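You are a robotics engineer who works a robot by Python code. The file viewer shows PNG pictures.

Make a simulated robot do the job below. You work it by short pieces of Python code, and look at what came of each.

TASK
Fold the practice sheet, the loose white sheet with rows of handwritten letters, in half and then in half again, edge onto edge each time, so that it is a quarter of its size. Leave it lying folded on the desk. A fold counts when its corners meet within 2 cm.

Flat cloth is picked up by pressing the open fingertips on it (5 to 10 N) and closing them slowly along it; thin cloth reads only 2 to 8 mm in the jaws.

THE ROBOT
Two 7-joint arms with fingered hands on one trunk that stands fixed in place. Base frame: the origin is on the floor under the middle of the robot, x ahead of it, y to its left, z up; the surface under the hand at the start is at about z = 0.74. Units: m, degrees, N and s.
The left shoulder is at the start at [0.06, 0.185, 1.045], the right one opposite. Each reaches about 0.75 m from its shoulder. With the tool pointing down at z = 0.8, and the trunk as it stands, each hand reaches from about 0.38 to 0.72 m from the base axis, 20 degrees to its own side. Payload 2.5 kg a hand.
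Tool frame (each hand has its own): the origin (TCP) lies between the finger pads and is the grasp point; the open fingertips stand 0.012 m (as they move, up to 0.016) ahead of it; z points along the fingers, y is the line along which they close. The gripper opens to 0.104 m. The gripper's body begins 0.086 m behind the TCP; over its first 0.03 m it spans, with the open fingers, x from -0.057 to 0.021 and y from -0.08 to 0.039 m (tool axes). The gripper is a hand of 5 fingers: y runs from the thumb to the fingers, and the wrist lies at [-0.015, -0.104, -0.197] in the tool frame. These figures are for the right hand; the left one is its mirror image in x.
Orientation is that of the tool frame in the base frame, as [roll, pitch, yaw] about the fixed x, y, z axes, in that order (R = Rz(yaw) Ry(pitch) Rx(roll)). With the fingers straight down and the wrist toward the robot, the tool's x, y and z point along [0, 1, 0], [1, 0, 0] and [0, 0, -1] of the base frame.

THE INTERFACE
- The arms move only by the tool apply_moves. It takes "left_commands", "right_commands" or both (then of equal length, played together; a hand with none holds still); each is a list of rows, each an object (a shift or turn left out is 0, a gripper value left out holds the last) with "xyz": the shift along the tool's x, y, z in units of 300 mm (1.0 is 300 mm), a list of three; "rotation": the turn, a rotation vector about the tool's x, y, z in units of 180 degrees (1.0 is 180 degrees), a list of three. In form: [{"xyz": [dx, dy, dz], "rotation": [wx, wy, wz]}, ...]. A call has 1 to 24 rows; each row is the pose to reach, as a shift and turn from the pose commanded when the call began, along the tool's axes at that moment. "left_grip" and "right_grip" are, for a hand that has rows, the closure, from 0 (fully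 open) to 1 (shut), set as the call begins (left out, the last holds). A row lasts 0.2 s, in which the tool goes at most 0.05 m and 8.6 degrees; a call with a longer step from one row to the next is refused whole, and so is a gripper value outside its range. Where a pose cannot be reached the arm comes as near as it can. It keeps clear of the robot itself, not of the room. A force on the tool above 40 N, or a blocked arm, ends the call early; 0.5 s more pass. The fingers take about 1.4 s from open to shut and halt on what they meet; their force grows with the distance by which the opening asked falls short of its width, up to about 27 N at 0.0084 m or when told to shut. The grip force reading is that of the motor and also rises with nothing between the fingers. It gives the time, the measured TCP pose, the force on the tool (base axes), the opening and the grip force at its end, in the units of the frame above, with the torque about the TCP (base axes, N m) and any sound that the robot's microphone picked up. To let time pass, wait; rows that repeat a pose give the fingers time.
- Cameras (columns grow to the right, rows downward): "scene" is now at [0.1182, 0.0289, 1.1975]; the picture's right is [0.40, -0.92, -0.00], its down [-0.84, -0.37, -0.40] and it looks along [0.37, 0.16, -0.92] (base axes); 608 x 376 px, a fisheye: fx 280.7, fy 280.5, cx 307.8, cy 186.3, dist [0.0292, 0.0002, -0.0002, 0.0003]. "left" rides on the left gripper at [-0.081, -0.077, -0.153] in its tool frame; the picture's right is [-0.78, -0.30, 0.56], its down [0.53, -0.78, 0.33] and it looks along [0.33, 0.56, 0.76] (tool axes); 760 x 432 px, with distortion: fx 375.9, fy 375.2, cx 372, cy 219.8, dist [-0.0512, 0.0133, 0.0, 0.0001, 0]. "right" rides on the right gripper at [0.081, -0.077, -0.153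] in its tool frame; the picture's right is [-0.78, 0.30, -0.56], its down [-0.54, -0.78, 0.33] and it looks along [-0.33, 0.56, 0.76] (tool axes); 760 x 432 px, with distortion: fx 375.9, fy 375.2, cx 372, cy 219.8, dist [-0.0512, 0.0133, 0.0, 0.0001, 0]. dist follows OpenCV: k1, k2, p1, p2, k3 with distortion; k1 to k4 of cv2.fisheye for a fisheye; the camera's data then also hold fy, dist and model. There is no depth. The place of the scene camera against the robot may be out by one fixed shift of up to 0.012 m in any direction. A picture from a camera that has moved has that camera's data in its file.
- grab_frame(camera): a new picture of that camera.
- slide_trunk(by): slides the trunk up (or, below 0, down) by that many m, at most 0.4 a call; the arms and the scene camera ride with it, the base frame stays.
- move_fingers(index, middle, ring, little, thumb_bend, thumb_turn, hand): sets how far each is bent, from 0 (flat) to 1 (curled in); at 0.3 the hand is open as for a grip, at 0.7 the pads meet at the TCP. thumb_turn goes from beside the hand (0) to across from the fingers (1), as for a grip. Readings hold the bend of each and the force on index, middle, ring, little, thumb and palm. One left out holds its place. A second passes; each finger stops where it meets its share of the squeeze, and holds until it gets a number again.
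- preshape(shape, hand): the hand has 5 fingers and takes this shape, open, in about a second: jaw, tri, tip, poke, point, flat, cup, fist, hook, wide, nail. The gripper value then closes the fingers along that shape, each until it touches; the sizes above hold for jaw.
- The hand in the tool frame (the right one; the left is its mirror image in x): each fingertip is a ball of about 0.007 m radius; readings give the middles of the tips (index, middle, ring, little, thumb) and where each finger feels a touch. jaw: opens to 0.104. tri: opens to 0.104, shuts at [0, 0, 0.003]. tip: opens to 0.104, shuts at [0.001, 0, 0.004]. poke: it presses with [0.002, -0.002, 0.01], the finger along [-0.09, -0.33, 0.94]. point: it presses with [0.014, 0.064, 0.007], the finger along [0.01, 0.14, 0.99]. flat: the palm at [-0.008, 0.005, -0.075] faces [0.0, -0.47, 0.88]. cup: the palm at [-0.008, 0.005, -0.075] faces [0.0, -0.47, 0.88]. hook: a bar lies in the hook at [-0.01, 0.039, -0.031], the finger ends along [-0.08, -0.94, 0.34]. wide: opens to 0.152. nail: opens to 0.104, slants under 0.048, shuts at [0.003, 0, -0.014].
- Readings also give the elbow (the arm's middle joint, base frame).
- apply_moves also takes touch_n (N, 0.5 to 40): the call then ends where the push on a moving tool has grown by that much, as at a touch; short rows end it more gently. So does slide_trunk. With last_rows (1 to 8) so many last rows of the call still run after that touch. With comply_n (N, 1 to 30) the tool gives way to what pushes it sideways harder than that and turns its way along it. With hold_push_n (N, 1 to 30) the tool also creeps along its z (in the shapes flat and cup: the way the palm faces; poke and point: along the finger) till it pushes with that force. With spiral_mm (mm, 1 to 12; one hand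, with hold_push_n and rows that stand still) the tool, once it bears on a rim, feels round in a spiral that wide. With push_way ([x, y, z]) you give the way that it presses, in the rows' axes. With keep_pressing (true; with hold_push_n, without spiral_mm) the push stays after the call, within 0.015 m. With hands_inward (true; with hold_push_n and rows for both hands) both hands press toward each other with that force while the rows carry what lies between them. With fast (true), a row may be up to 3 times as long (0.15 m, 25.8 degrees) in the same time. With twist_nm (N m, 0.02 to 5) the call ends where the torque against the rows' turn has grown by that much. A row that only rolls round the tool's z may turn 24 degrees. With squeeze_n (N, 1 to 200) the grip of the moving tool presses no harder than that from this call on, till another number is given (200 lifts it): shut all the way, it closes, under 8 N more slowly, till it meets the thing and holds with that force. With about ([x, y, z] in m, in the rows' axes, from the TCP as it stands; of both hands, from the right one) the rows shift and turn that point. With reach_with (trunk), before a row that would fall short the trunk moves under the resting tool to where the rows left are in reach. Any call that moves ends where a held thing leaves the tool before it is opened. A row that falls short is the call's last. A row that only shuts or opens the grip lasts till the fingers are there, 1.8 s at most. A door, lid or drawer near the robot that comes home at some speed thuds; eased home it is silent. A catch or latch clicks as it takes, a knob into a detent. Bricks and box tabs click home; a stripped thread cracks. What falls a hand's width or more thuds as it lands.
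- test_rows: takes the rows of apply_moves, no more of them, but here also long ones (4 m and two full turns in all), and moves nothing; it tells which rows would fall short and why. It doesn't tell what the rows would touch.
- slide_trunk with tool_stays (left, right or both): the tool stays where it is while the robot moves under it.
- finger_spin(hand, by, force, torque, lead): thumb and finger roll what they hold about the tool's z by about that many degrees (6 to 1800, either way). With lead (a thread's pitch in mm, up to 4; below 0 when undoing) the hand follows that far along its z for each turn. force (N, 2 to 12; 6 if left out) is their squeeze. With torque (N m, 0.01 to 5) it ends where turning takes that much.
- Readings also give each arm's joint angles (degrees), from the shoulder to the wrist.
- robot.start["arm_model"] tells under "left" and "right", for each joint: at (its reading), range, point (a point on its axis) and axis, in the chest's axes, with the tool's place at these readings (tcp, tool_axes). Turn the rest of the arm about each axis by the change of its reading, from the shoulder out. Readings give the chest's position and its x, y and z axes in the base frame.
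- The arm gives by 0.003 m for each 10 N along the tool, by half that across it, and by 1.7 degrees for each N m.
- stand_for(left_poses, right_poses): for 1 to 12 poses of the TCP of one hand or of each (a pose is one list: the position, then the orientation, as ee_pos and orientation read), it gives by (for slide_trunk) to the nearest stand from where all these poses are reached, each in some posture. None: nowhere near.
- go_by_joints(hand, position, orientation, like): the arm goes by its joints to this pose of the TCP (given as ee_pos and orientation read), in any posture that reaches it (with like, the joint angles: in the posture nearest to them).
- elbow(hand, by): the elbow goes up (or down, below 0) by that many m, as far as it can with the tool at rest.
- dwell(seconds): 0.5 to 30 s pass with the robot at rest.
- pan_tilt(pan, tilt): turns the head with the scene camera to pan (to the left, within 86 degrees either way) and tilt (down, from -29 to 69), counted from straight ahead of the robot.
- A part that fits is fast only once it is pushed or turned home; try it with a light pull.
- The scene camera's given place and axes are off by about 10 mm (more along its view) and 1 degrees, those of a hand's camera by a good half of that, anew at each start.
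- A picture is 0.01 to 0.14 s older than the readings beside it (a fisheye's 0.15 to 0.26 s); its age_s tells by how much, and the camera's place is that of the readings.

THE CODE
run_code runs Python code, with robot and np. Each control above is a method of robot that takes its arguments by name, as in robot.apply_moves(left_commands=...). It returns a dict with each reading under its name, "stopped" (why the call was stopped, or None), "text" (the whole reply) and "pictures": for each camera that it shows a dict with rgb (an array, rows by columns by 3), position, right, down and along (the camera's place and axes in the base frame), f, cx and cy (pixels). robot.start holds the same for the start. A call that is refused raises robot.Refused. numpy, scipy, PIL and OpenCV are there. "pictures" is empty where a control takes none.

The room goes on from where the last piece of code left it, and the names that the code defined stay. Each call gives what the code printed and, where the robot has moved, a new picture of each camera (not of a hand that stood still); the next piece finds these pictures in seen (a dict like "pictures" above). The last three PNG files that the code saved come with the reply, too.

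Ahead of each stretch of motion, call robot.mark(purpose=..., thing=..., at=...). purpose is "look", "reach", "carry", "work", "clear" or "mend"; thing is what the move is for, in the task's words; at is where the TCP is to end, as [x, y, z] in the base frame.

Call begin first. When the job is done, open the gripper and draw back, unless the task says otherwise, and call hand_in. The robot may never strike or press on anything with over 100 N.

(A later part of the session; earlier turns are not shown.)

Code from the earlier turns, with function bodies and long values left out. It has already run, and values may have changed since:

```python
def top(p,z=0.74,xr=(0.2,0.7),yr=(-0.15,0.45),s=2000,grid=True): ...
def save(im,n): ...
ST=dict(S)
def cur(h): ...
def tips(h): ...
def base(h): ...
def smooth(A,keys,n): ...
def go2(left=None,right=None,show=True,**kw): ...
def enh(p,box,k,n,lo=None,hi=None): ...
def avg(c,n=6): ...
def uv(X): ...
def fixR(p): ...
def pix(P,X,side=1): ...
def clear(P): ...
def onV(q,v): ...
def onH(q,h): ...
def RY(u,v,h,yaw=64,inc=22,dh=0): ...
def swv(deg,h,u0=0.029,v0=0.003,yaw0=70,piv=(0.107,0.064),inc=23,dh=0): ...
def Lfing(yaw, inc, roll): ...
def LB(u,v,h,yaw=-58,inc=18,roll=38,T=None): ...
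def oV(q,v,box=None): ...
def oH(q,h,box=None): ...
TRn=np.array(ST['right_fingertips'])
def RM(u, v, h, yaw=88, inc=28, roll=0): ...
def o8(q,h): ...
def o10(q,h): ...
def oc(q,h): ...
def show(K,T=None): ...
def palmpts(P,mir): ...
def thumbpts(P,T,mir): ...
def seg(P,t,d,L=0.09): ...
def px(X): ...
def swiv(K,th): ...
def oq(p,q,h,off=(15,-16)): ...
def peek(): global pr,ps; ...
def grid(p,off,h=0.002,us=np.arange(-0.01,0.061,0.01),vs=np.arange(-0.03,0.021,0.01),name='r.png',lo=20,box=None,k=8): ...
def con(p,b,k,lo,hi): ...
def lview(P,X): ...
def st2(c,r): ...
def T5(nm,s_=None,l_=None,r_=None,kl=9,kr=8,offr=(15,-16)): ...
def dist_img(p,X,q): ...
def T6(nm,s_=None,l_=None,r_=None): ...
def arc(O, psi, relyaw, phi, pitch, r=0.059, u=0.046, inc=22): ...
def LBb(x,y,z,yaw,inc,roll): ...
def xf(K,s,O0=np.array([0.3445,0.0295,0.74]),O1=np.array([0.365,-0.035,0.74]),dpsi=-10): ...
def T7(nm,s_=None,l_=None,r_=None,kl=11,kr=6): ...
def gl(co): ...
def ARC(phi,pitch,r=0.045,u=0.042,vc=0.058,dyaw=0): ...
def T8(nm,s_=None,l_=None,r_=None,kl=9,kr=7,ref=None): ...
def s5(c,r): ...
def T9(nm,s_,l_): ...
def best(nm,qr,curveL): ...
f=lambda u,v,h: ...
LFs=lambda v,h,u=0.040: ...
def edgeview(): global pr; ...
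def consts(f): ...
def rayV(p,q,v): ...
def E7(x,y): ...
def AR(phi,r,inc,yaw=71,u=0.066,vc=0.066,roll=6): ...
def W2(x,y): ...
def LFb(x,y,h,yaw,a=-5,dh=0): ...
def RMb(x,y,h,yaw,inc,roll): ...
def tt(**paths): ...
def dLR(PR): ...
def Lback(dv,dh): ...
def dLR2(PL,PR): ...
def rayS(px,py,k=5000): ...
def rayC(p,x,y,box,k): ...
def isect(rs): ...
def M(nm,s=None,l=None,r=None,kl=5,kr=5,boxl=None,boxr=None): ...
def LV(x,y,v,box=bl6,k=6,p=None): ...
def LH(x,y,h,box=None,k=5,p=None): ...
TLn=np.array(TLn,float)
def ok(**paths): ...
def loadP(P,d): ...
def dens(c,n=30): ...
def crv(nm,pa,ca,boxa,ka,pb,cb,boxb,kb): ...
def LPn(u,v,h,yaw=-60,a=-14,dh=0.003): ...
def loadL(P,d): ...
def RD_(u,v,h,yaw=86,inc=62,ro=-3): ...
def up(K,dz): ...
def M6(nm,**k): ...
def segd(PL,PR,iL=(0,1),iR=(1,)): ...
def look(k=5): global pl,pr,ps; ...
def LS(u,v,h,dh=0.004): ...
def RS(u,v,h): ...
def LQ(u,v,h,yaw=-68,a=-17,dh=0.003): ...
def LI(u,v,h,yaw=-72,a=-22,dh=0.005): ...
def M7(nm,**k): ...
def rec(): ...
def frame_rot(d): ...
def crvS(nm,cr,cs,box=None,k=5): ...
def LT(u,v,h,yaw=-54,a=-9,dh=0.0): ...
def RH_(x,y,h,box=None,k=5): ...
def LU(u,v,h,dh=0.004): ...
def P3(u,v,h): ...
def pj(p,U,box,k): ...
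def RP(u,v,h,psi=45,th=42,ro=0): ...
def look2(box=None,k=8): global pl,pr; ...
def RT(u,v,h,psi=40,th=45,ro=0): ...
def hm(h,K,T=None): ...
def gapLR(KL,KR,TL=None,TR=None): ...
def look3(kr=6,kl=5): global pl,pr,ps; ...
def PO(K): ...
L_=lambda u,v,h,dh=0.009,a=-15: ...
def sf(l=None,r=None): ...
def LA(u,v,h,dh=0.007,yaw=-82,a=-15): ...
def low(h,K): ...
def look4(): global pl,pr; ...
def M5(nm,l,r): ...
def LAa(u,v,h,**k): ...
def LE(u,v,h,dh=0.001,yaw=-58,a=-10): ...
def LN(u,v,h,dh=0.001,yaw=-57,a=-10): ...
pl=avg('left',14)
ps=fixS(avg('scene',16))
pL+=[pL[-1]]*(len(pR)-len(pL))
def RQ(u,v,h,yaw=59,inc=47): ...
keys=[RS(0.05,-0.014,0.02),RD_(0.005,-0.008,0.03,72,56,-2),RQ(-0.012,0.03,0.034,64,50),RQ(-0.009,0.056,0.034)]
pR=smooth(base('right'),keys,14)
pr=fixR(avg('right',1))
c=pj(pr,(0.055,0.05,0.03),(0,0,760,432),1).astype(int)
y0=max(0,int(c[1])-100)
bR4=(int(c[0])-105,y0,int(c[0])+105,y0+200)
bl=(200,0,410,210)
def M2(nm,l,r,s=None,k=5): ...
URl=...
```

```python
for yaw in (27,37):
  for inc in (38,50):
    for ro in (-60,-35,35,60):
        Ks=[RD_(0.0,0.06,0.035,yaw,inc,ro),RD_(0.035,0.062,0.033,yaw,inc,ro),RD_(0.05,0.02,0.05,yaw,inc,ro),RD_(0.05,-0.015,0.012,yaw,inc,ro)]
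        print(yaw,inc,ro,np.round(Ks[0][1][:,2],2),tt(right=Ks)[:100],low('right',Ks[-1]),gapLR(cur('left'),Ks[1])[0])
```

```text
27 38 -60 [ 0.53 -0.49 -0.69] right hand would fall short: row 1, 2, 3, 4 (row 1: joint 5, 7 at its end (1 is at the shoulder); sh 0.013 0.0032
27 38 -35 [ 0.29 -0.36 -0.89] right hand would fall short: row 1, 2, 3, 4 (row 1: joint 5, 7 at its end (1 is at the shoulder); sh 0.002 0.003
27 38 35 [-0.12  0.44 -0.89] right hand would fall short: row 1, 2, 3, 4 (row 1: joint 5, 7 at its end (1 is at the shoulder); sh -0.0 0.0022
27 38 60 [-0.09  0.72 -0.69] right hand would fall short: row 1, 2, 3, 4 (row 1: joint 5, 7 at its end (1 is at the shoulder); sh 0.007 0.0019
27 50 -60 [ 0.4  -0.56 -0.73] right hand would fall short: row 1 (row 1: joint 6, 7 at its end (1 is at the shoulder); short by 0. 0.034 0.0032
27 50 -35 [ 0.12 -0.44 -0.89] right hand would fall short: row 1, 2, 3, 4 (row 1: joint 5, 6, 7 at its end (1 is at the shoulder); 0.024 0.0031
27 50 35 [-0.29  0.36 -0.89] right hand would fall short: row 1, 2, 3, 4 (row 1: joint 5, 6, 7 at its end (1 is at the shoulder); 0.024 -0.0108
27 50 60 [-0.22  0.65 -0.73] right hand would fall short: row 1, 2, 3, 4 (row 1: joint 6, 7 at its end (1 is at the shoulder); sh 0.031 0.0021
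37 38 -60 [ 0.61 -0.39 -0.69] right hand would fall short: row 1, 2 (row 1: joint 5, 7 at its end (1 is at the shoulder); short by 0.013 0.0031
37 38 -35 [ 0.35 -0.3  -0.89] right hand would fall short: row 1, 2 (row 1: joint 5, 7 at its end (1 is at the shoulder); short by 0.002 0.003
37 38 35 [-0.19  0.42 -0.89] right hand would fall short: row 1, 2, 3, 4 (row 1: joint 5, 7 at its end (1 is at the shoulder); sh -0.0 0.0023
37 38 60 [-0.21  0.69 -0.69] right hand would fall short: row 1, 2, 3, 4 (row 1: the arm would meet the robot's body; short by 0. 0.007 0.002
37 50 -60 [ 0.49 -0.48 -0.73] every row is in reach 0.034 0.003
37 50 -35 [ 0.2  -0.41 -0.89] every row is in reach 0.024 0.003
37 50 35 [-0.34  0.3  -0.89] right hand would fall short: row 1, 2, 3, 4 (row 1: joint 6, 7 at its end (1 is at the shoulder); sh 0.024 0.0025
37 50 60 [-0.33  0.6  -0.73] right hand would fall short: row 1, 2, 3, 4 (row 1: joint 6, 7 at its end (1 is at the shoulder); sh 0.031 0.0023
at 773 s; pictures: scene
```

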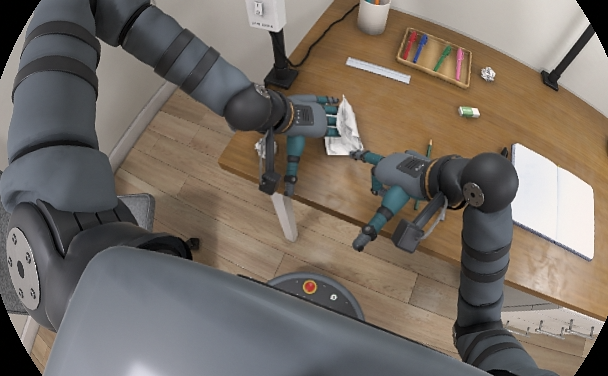

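```python
def RK(u,v,h,yaw=36,inc=50,ro=-40): return RD_(u,v,h,yaw,inc,ro)
keys=[RK(-0.002,0.061,0.034,45,49,-25),RK(0.012,0.063,0.033),RK(0.028,0.062,0.030),RK(0.035,0.051,0.038),RK(0.045,0.035,0.044)]
pR=smooth(base('right'),keys,16)
KL=loadL(base('left'),0.002); pL=[KL]*len(pR)
print(np.round([uv(k[0]+k[1]@TRn[1])[0] for k in pR],3).tolist()); print([gapLR(cur('left'),k) for k in pR[5::2]],[low('right',k) for k in pR[5::2]])
print(tt(left=pL,right=pR)); show(pR[9],np.array(ST['right_fingertips']))
```

```text
[[-0.008, 0.057, 0.033], [-0.007, 0.057, 0.033], [-0.005, 0.058, 0.032], [-0.004, 0.059, 0.032], [-0.003, 0.059, 0.032], [-0.002, 0.06, 0.032], [-0.002, 0.061, 0.033], [-0.002, 0.061, 0.034], [-0.003, 0.061, 0.036], [-0.001, 0.062, 0.036], [0.007, 0.062, 0.035], [0.02, 0.064, 0.031], [0.031, 0.06, 0.032], [0.035, 0.05, 0.039], [0.04, 0.042, 0.042], [0.045, 0.035, 0.044]]
[(np.float64(0.0328), [0.043, 0.081, 0.025], [-0.002, 0.059, 0.032]), (np.float64(0.0322), [0.026, 0.108, 0.064], [-0.002, 0.06, 0.034]), (np.float64(0.03), [0.026, 0.108, 0.064], [-0.001, 0.06, 0.036]), (np.float64(0.012), [0.046, 0.073, 0.02], [0.02, 0.062, 0.03]), (np.float64(0.0133), [0.049, 0.065, 0.015], [0.035, 0.049, 0.038]), (np.float64(0.0232), [0.052, 0.057, 0.011], [0.045, 0.034, 0.044])] [0.04, 0.044, 0.049, 0.044, 0.052, 0.058]
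every row is in reach
[[-0.1, 0.0317, 0.0957], [-0.0007, 0.0604, 0.0363], [-0.0899, 0.0044, 0.1055], [-0.0826, 0.0013, 0.1137], [-0.1924, 0.097, 0.0942]]
at 773 s; pictures: scene
```

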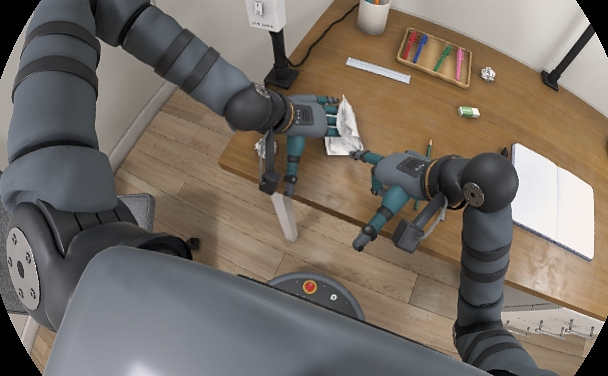

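```python
look3(kr=5)
print(bR4,bl)
print(len(pR),len(pL))
for k in pR[::3]: show(k,[TRn[1]])
```

```text
R [[-0.0091, 0.0565, 0.0341]] L [[0.0546, 0.0489, 0.0059], [0.0799, 0.0474, 0.0065]]
(394, 31, 604, 231) (200, 0, 410, 210)
16 16
[[-0.0079, 0.0566, 0.0334]]
[[-0.0038, 0.0587, 0.0319]]
[[-0.0016, 0.0607, 0.033]]
[[-0.0006, 0.0618, 0.0364]]
[[0.0308, 0.0595, 0.0317]]
[[0.045, 0.035, 0.044]]
at 773 s; pictures: r.png, s.png, l.png
```

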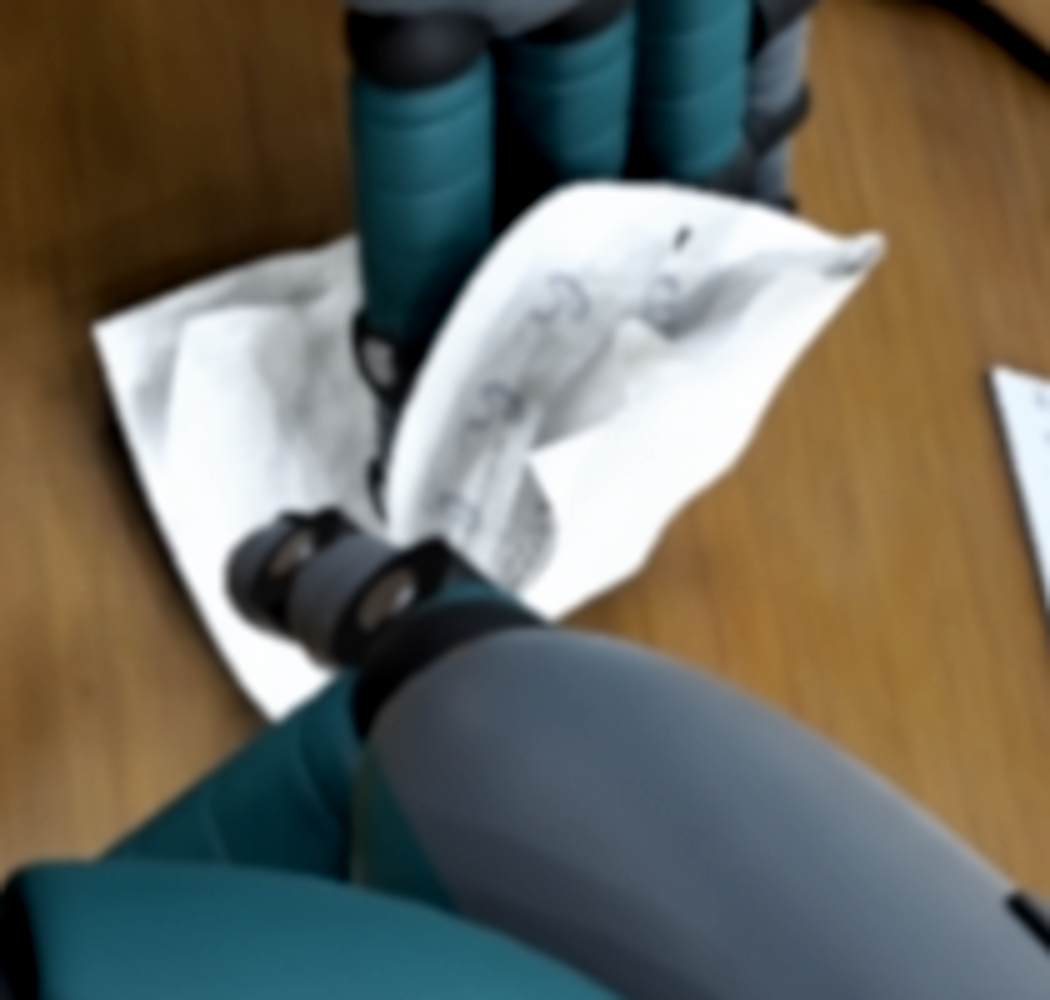

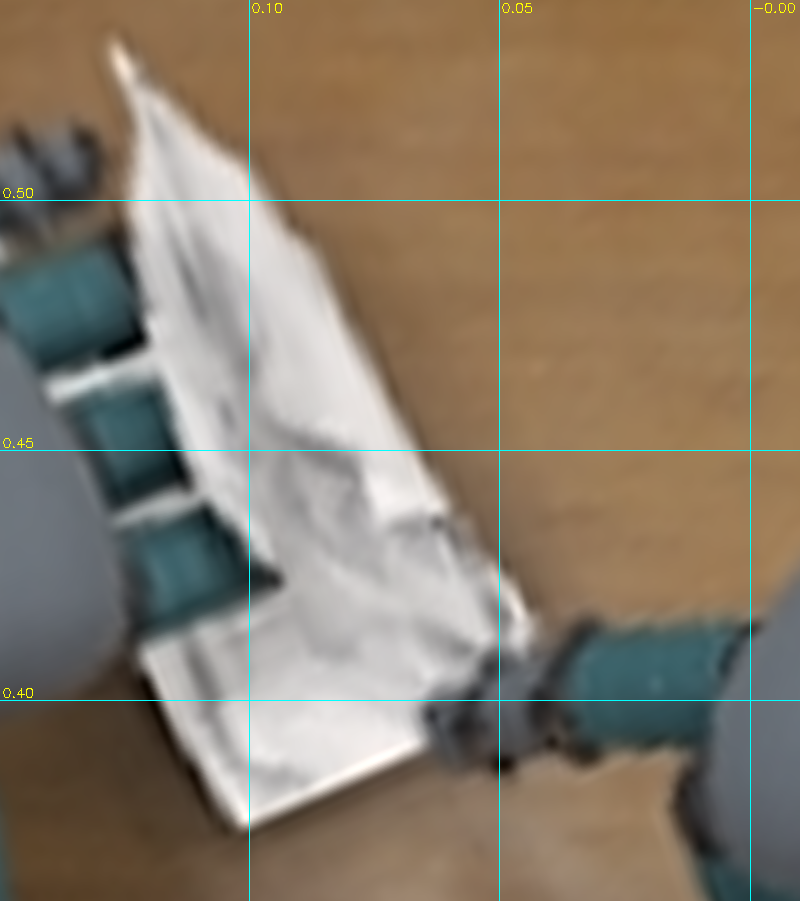

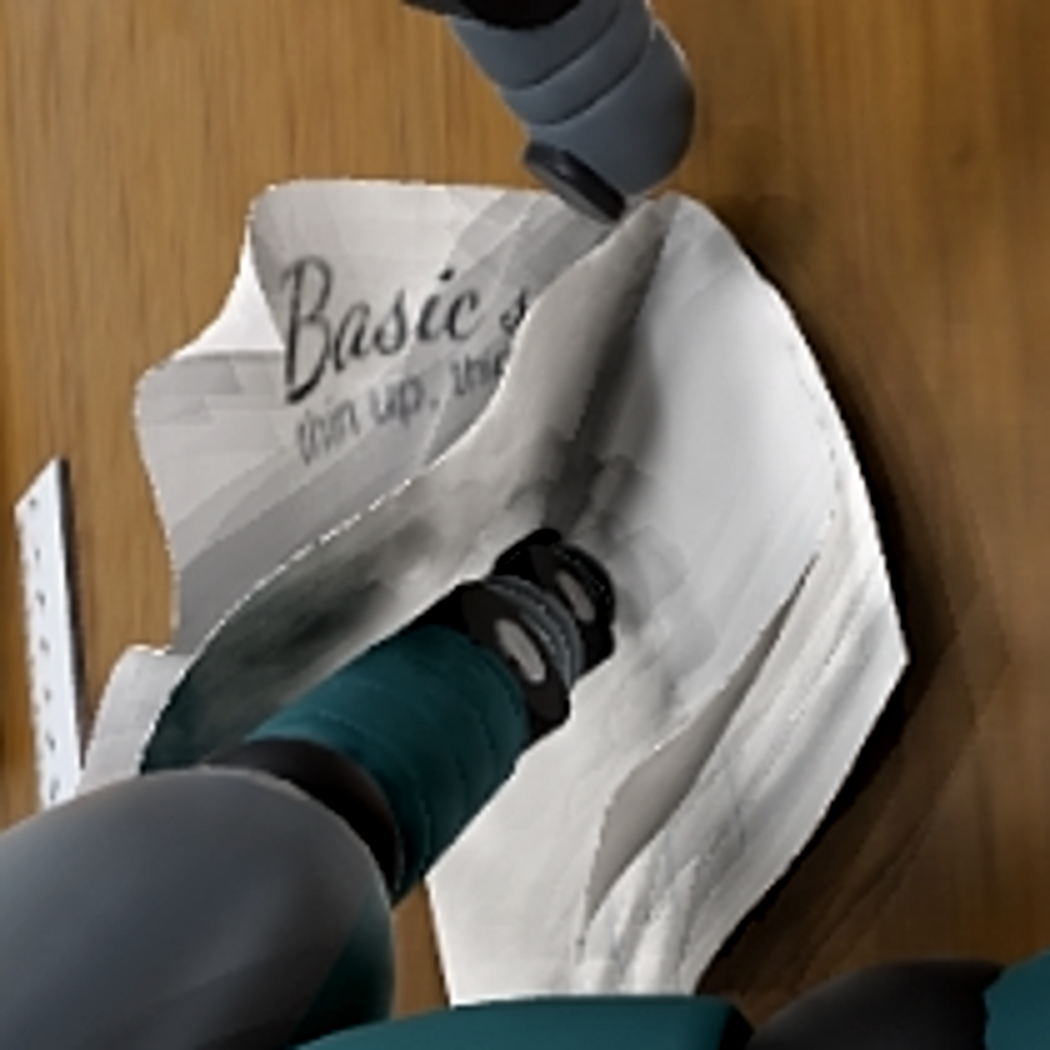

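```python
robot.mark(purpose='mend',thing='practice sheet',at=list(map(float,pR[-1][0])))
ok(left=pL,right=pR)
print(min(gapLR(a,b)[0] for a,b in zip(pL,pR)), min(low('right',k) for k in pR))
r=go2(left=pL,right=pR)
pr=fixR(avg('right',4))
c=pj(pr,np.array([[0.05,0.05,0.02]]),(0,0,760,432),1); print(c)
c=np.ravel(c); bR4=(int(c[0]-105),int(max(0,c[1]-100)),int(c[0]+105),int(max(0,c[1]-100)+200))
look3(kr=5)
```

```text
0.009 0.039
stopped: None t 777.0 chest [0.0029, 0.0014, 1.054]
left [0.3982, 0.1752, 0.7412] [-170.4, -25.6, 32.9] F [0.3, 0.0, 3.1] w 0.169 g 0.1 ff [0.1, 0.0, 0.0, 0.0, 0.1, 0.1] q [-64.9, 136.7, 27.8, 130.0, 19.6, -42.3, 60.6]
right [0.3847, -0.0322, 0.7944] [-161.4, 24.1, 158.7] F [-0.4, 0.4, 0.2] w 0.0987 g 0.1 ff [0.0, 0.0, 0.1, 0.1, 0.0, 0.0] q [38.1, 13.9, -50.4, 123.4, -157.2, 109.8, 170.0]
Traceback (most recent call last):
  File "code600", line 6, in <module>
    c=pj(pr,np.array([[0.05,0.05,0.02]]),(0,0,760,432),1); print(c)
  File "code547", line 3, in pj
    q=proj(p,np.array([P3(*U)]))[0]; return np.round([(q[0]-box[0]+0.5)*k,(q[1]-box[1]+0.5)*k],0)
                       ~~^^^^
TypeError: P3() missing 2 required positional arguments: 'v' and 'h'
at 777 s; pictures: scene, right
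```

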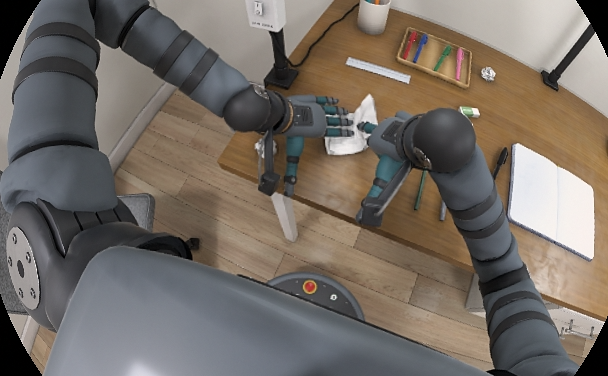

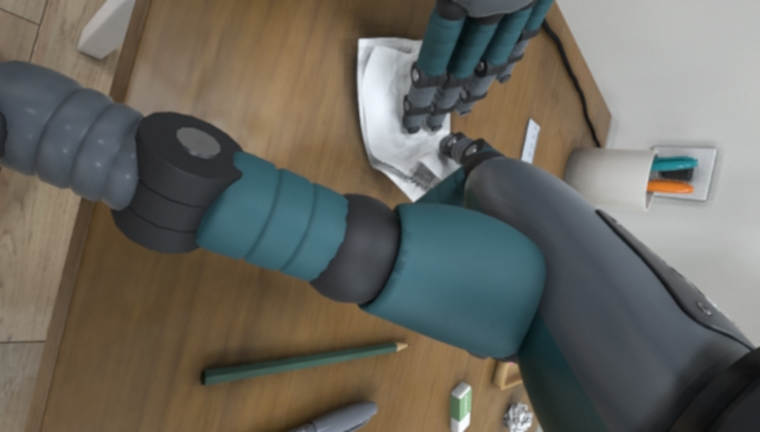

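```python
c=pj(pr,(0.05,0.05,0.02),(0,0,760,432),1); print(c)
c=np.ravel(c); bR4=(int(c[0]-105),int(max(0,c[1]-100)),int(c[0]+105),int(max(0,c[1]-100)+200))
look3(kr=5)
```

```text
[419. 123.]
R [[0.0444, 0.0353, 0.0448]] L [[0.0564, 0.049, 0.0073], [0.0814, 0.0473, 0.0075]]
at 777 s; pictures: r.png, s.png, l.png
```

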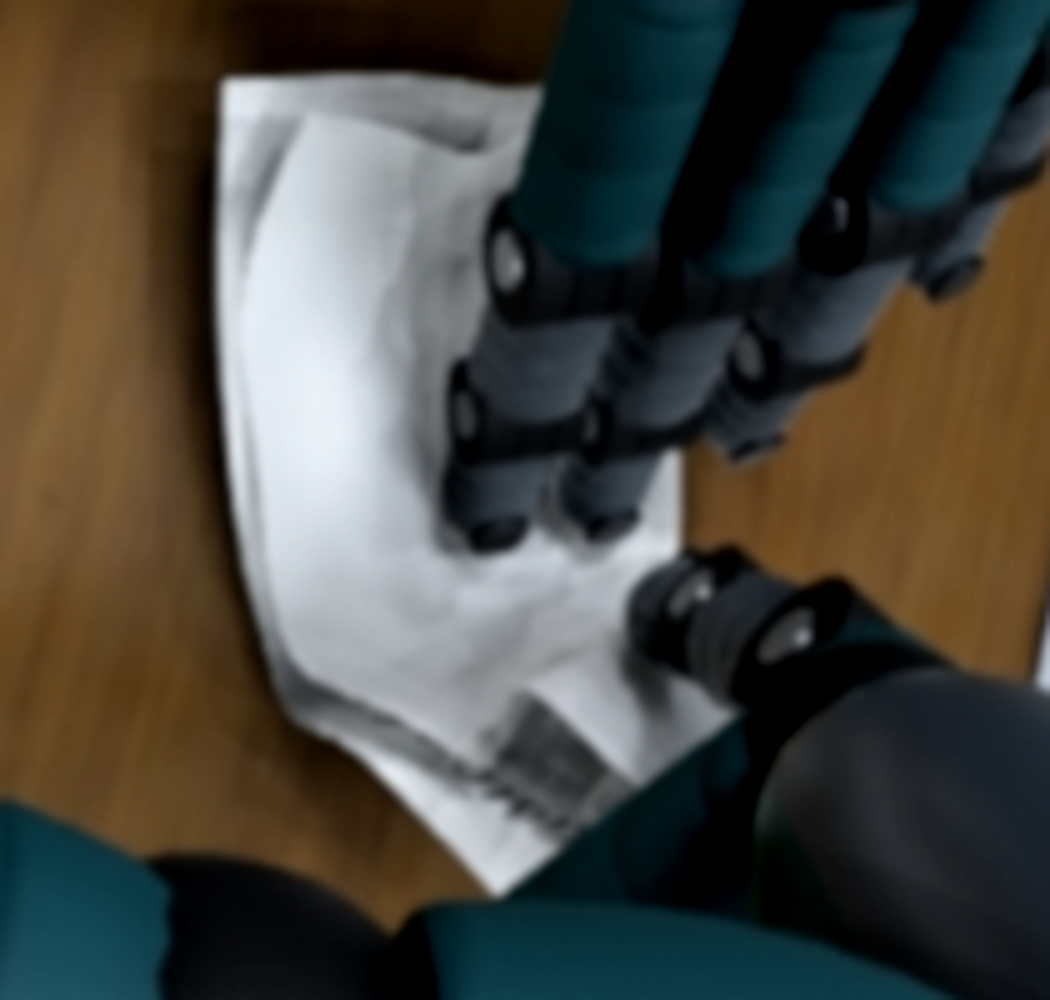

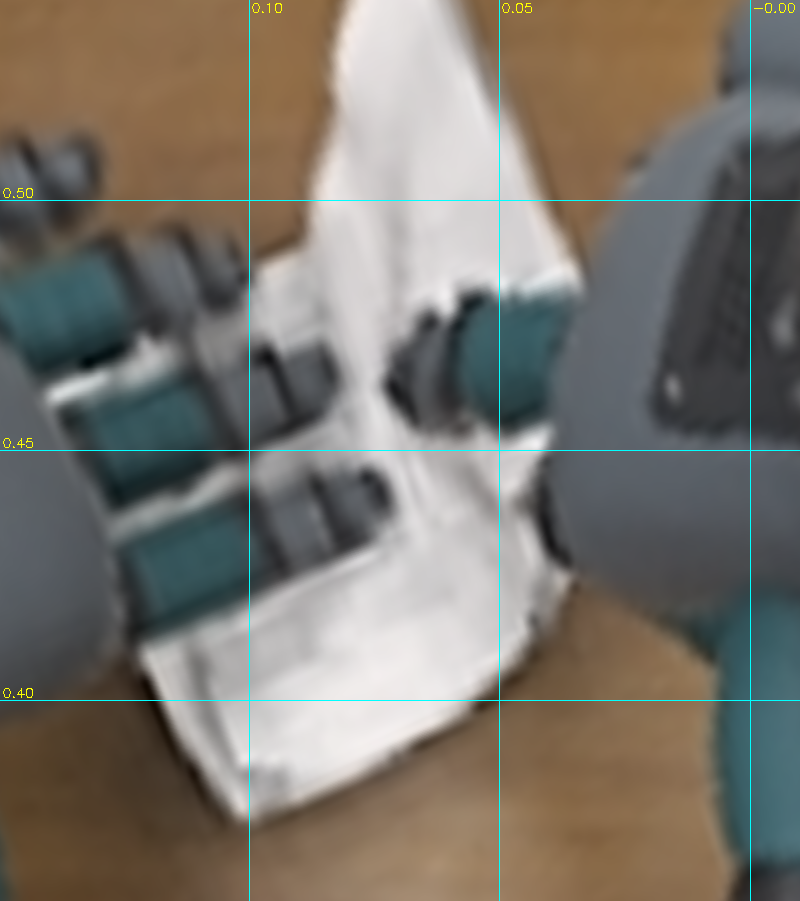

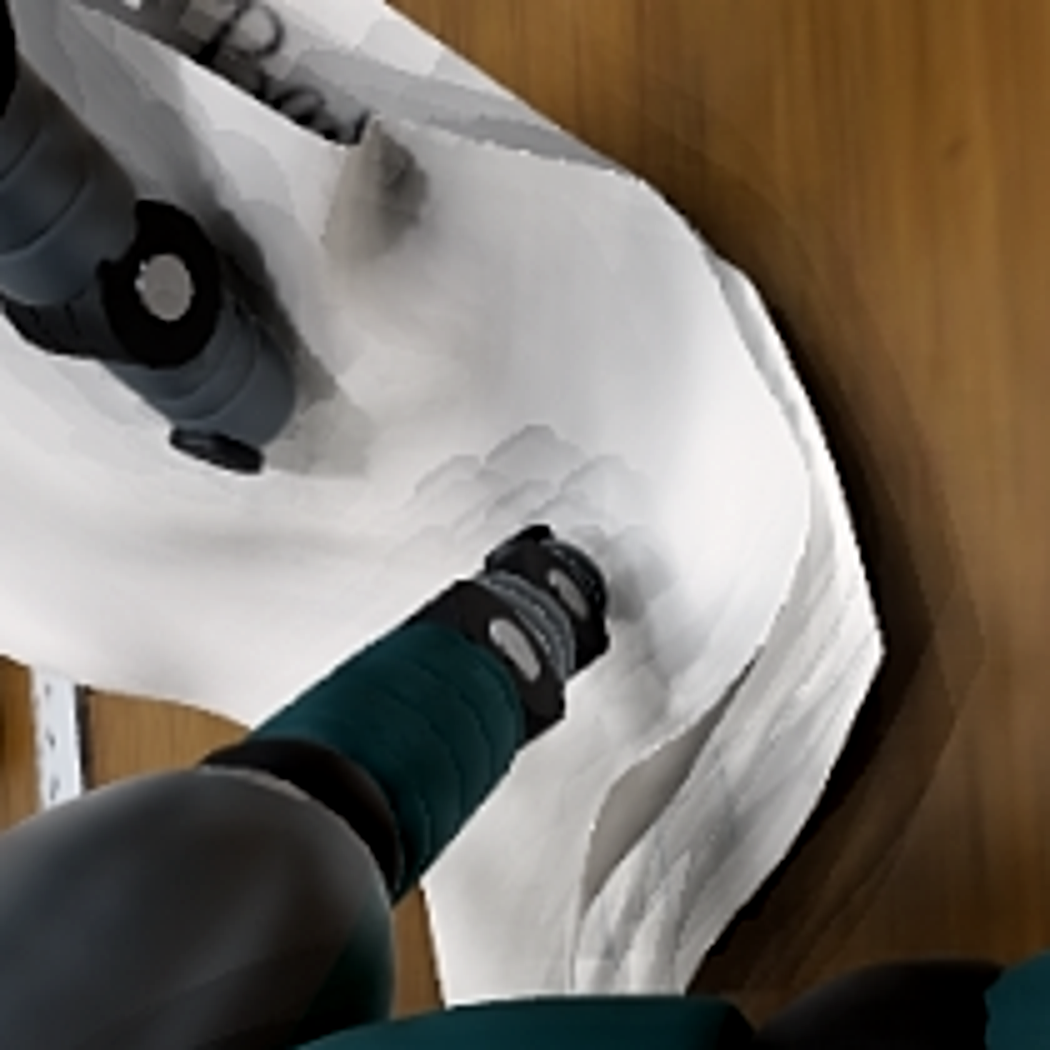

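```python
enh(pl,(100,0,460,240),3,'l.png',40,255)
save(top(ps,0.77,(0.34,0.56),(-0.04,0.16),4500),'s.png')
print(np.round(uv(tips('right')),4))
A,ra=hm('right',cur('right')); 
```

```text
[[-0.0546  0.0055  0.1042]
 [ 0.0444  0.0353  0.0448]
 [-0.0442 -0.0214  0.1151]
 [-0.0369 -0.0242  0.1234]
 [-0.1476  0.0697  0.1003]]
at 777 s; pictures: l.png, s.png
```

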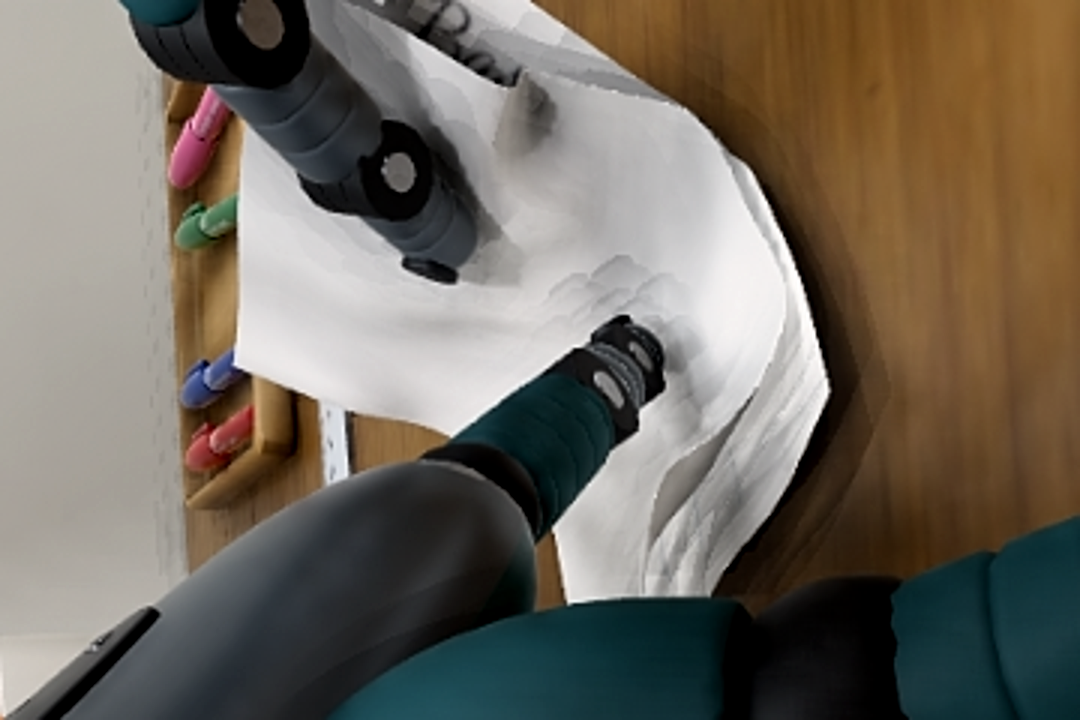

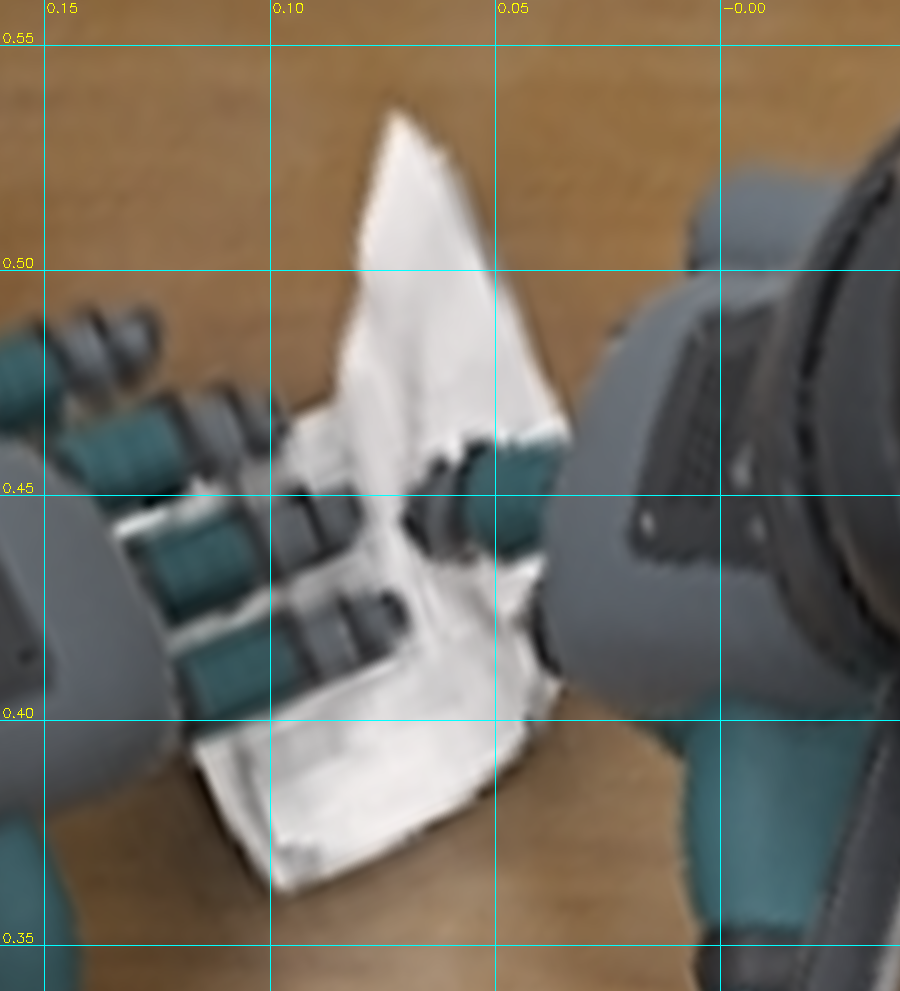

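```python
keys=[RK(0.052,0.012,0.036),RK(0.054,-0.002,0.022),RK(0.054,-0.006,0.013)]
pR=smooth(base('right'),keys,10)
ok(right=pR)
print(min(gapLR(base('left'),b)[0] for b in pR), min(low('right',k) for k in pR))
robot.mark(purpose='mend',thing='practice sheet',at=list(map(float,pR[-1][0])))
r=go2(right=pR)
def rebox(U=(0.05,0.03,0.01),w=210,h=200):
    global bR4,pr
    pr=fixR(avg('right',2))
    c=np.ravel(pj(pr,U,(0,0,760,432),1)); y0=int(min(max(0,c[1]-h/2),432-h)); bR4=(int(c[0]-w/2),y0,int(c[0]-w/2)+w,y0+h); print(bR4)
rebox()
XR=(0.35,0.55);YR=(-0.04,0.14)
look3(kr=5)
```

```text
0.025 0.027
stopped: None t 779.5 chest [0.0029, 0.0012, 1.0538]
right [0.4114, -0.0629, 0.7626] [-161.4, 24.1, 158.6] F [-0.1, -0.5, 0.0] w 0.0987 g 0.0 ff [0.1, 0.1, 0.1, 0.0, 0.0, 0.0] q [35.0, 21.5, -47.9, 119.5, -155.2, 99.1, 165.2]
(335, 0, 545, 200)
R [[0.0542, -0.0062, 0.0129]] L [[0.0565, 0.0489, 0.0071], [0.0815, 0.0472, 0.0073]]
at 779 s; pictures: scene, right, r.png, s.png, l.png
```

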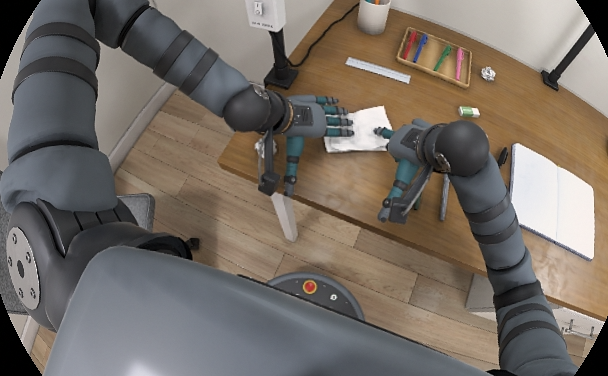

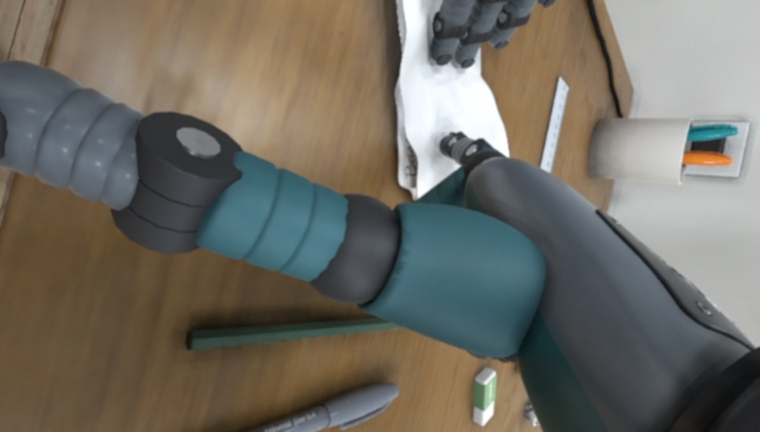

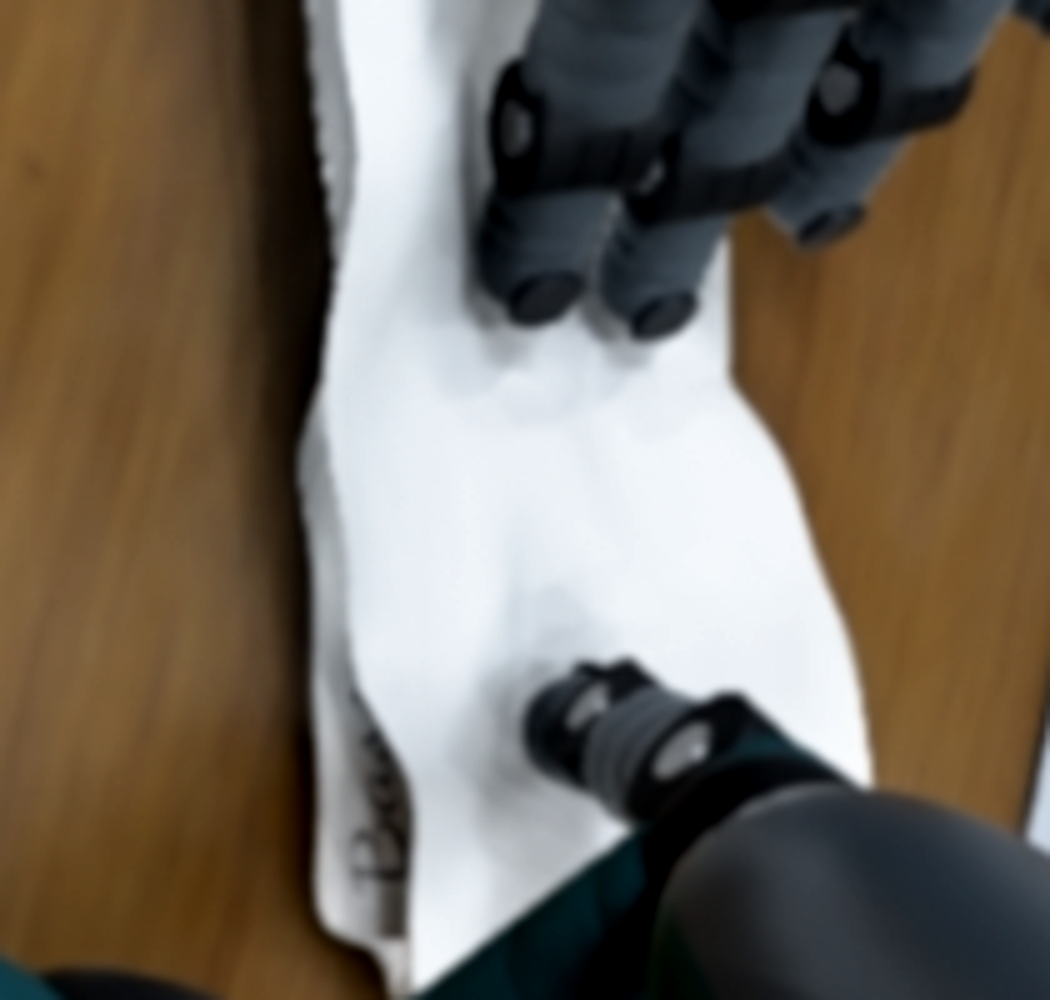

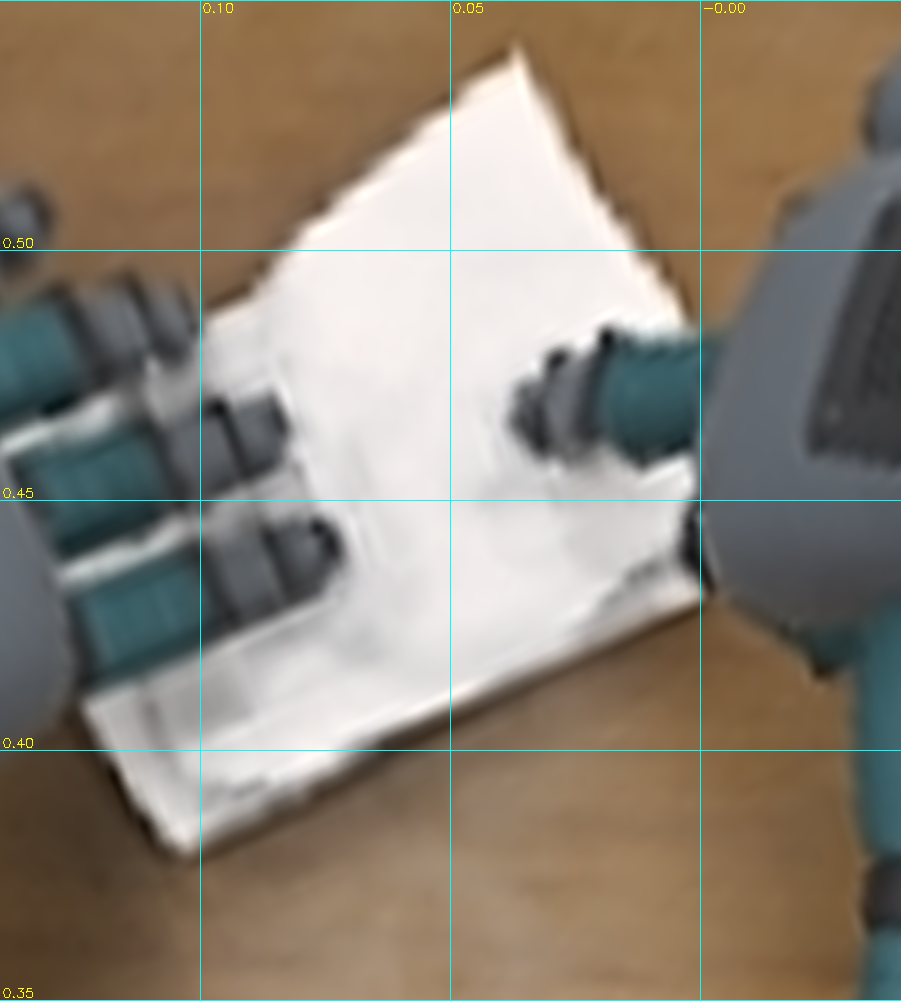

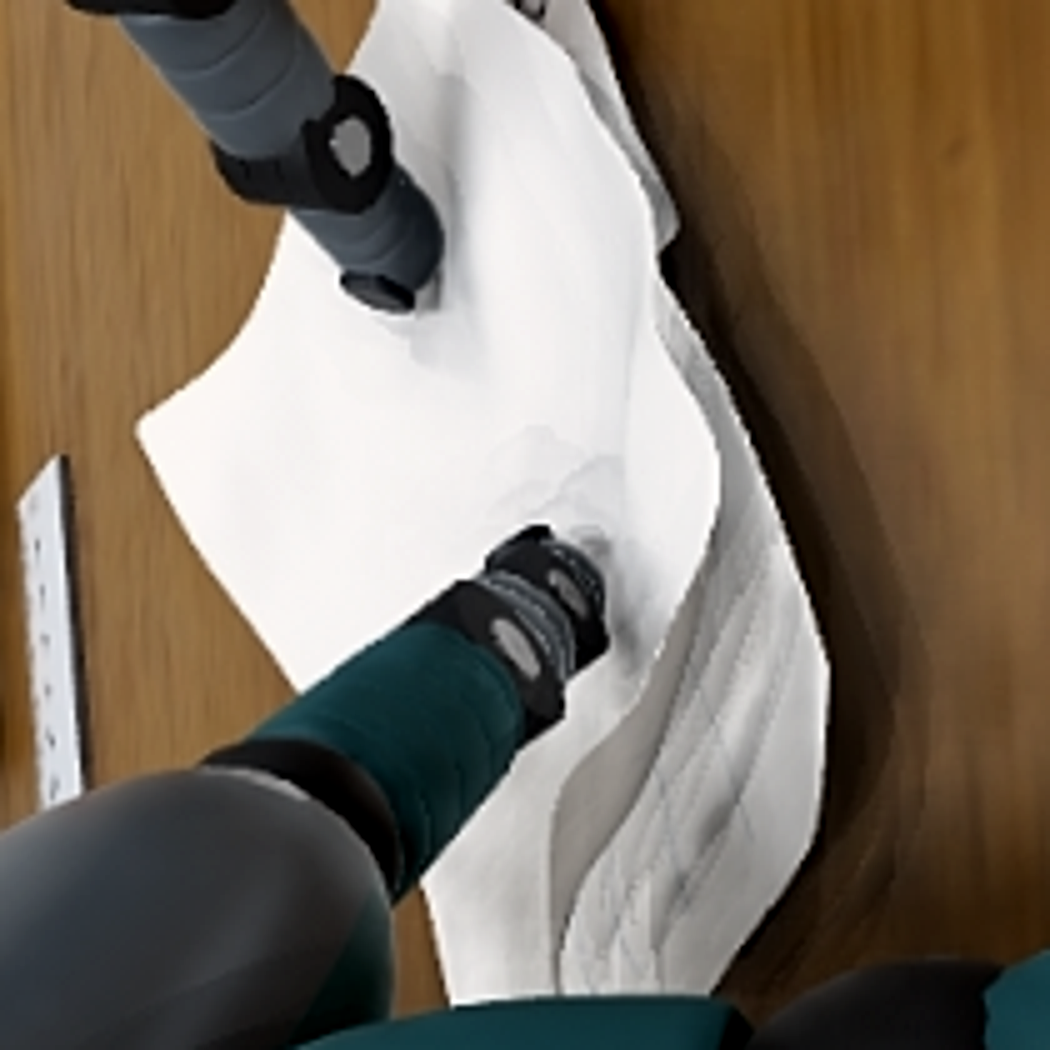

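```python
enh(pl,(230,0,400,280),4,'l.png',40,255)
enh(pr,(370,0,530,220),5,'r.png',60,255)
im=ps['rgb'][95:165,315:405]
import cv2
save(cv2.resize(np.clip((im.astype(float)-80)*255/175,0,255).astype(np.uint8),None,fx=12,fy=12,interpolation=cv2.INTER_CUBIC),'s.png')
```

```text
at 779 s; pictures: l.png, r.png, s.png
```

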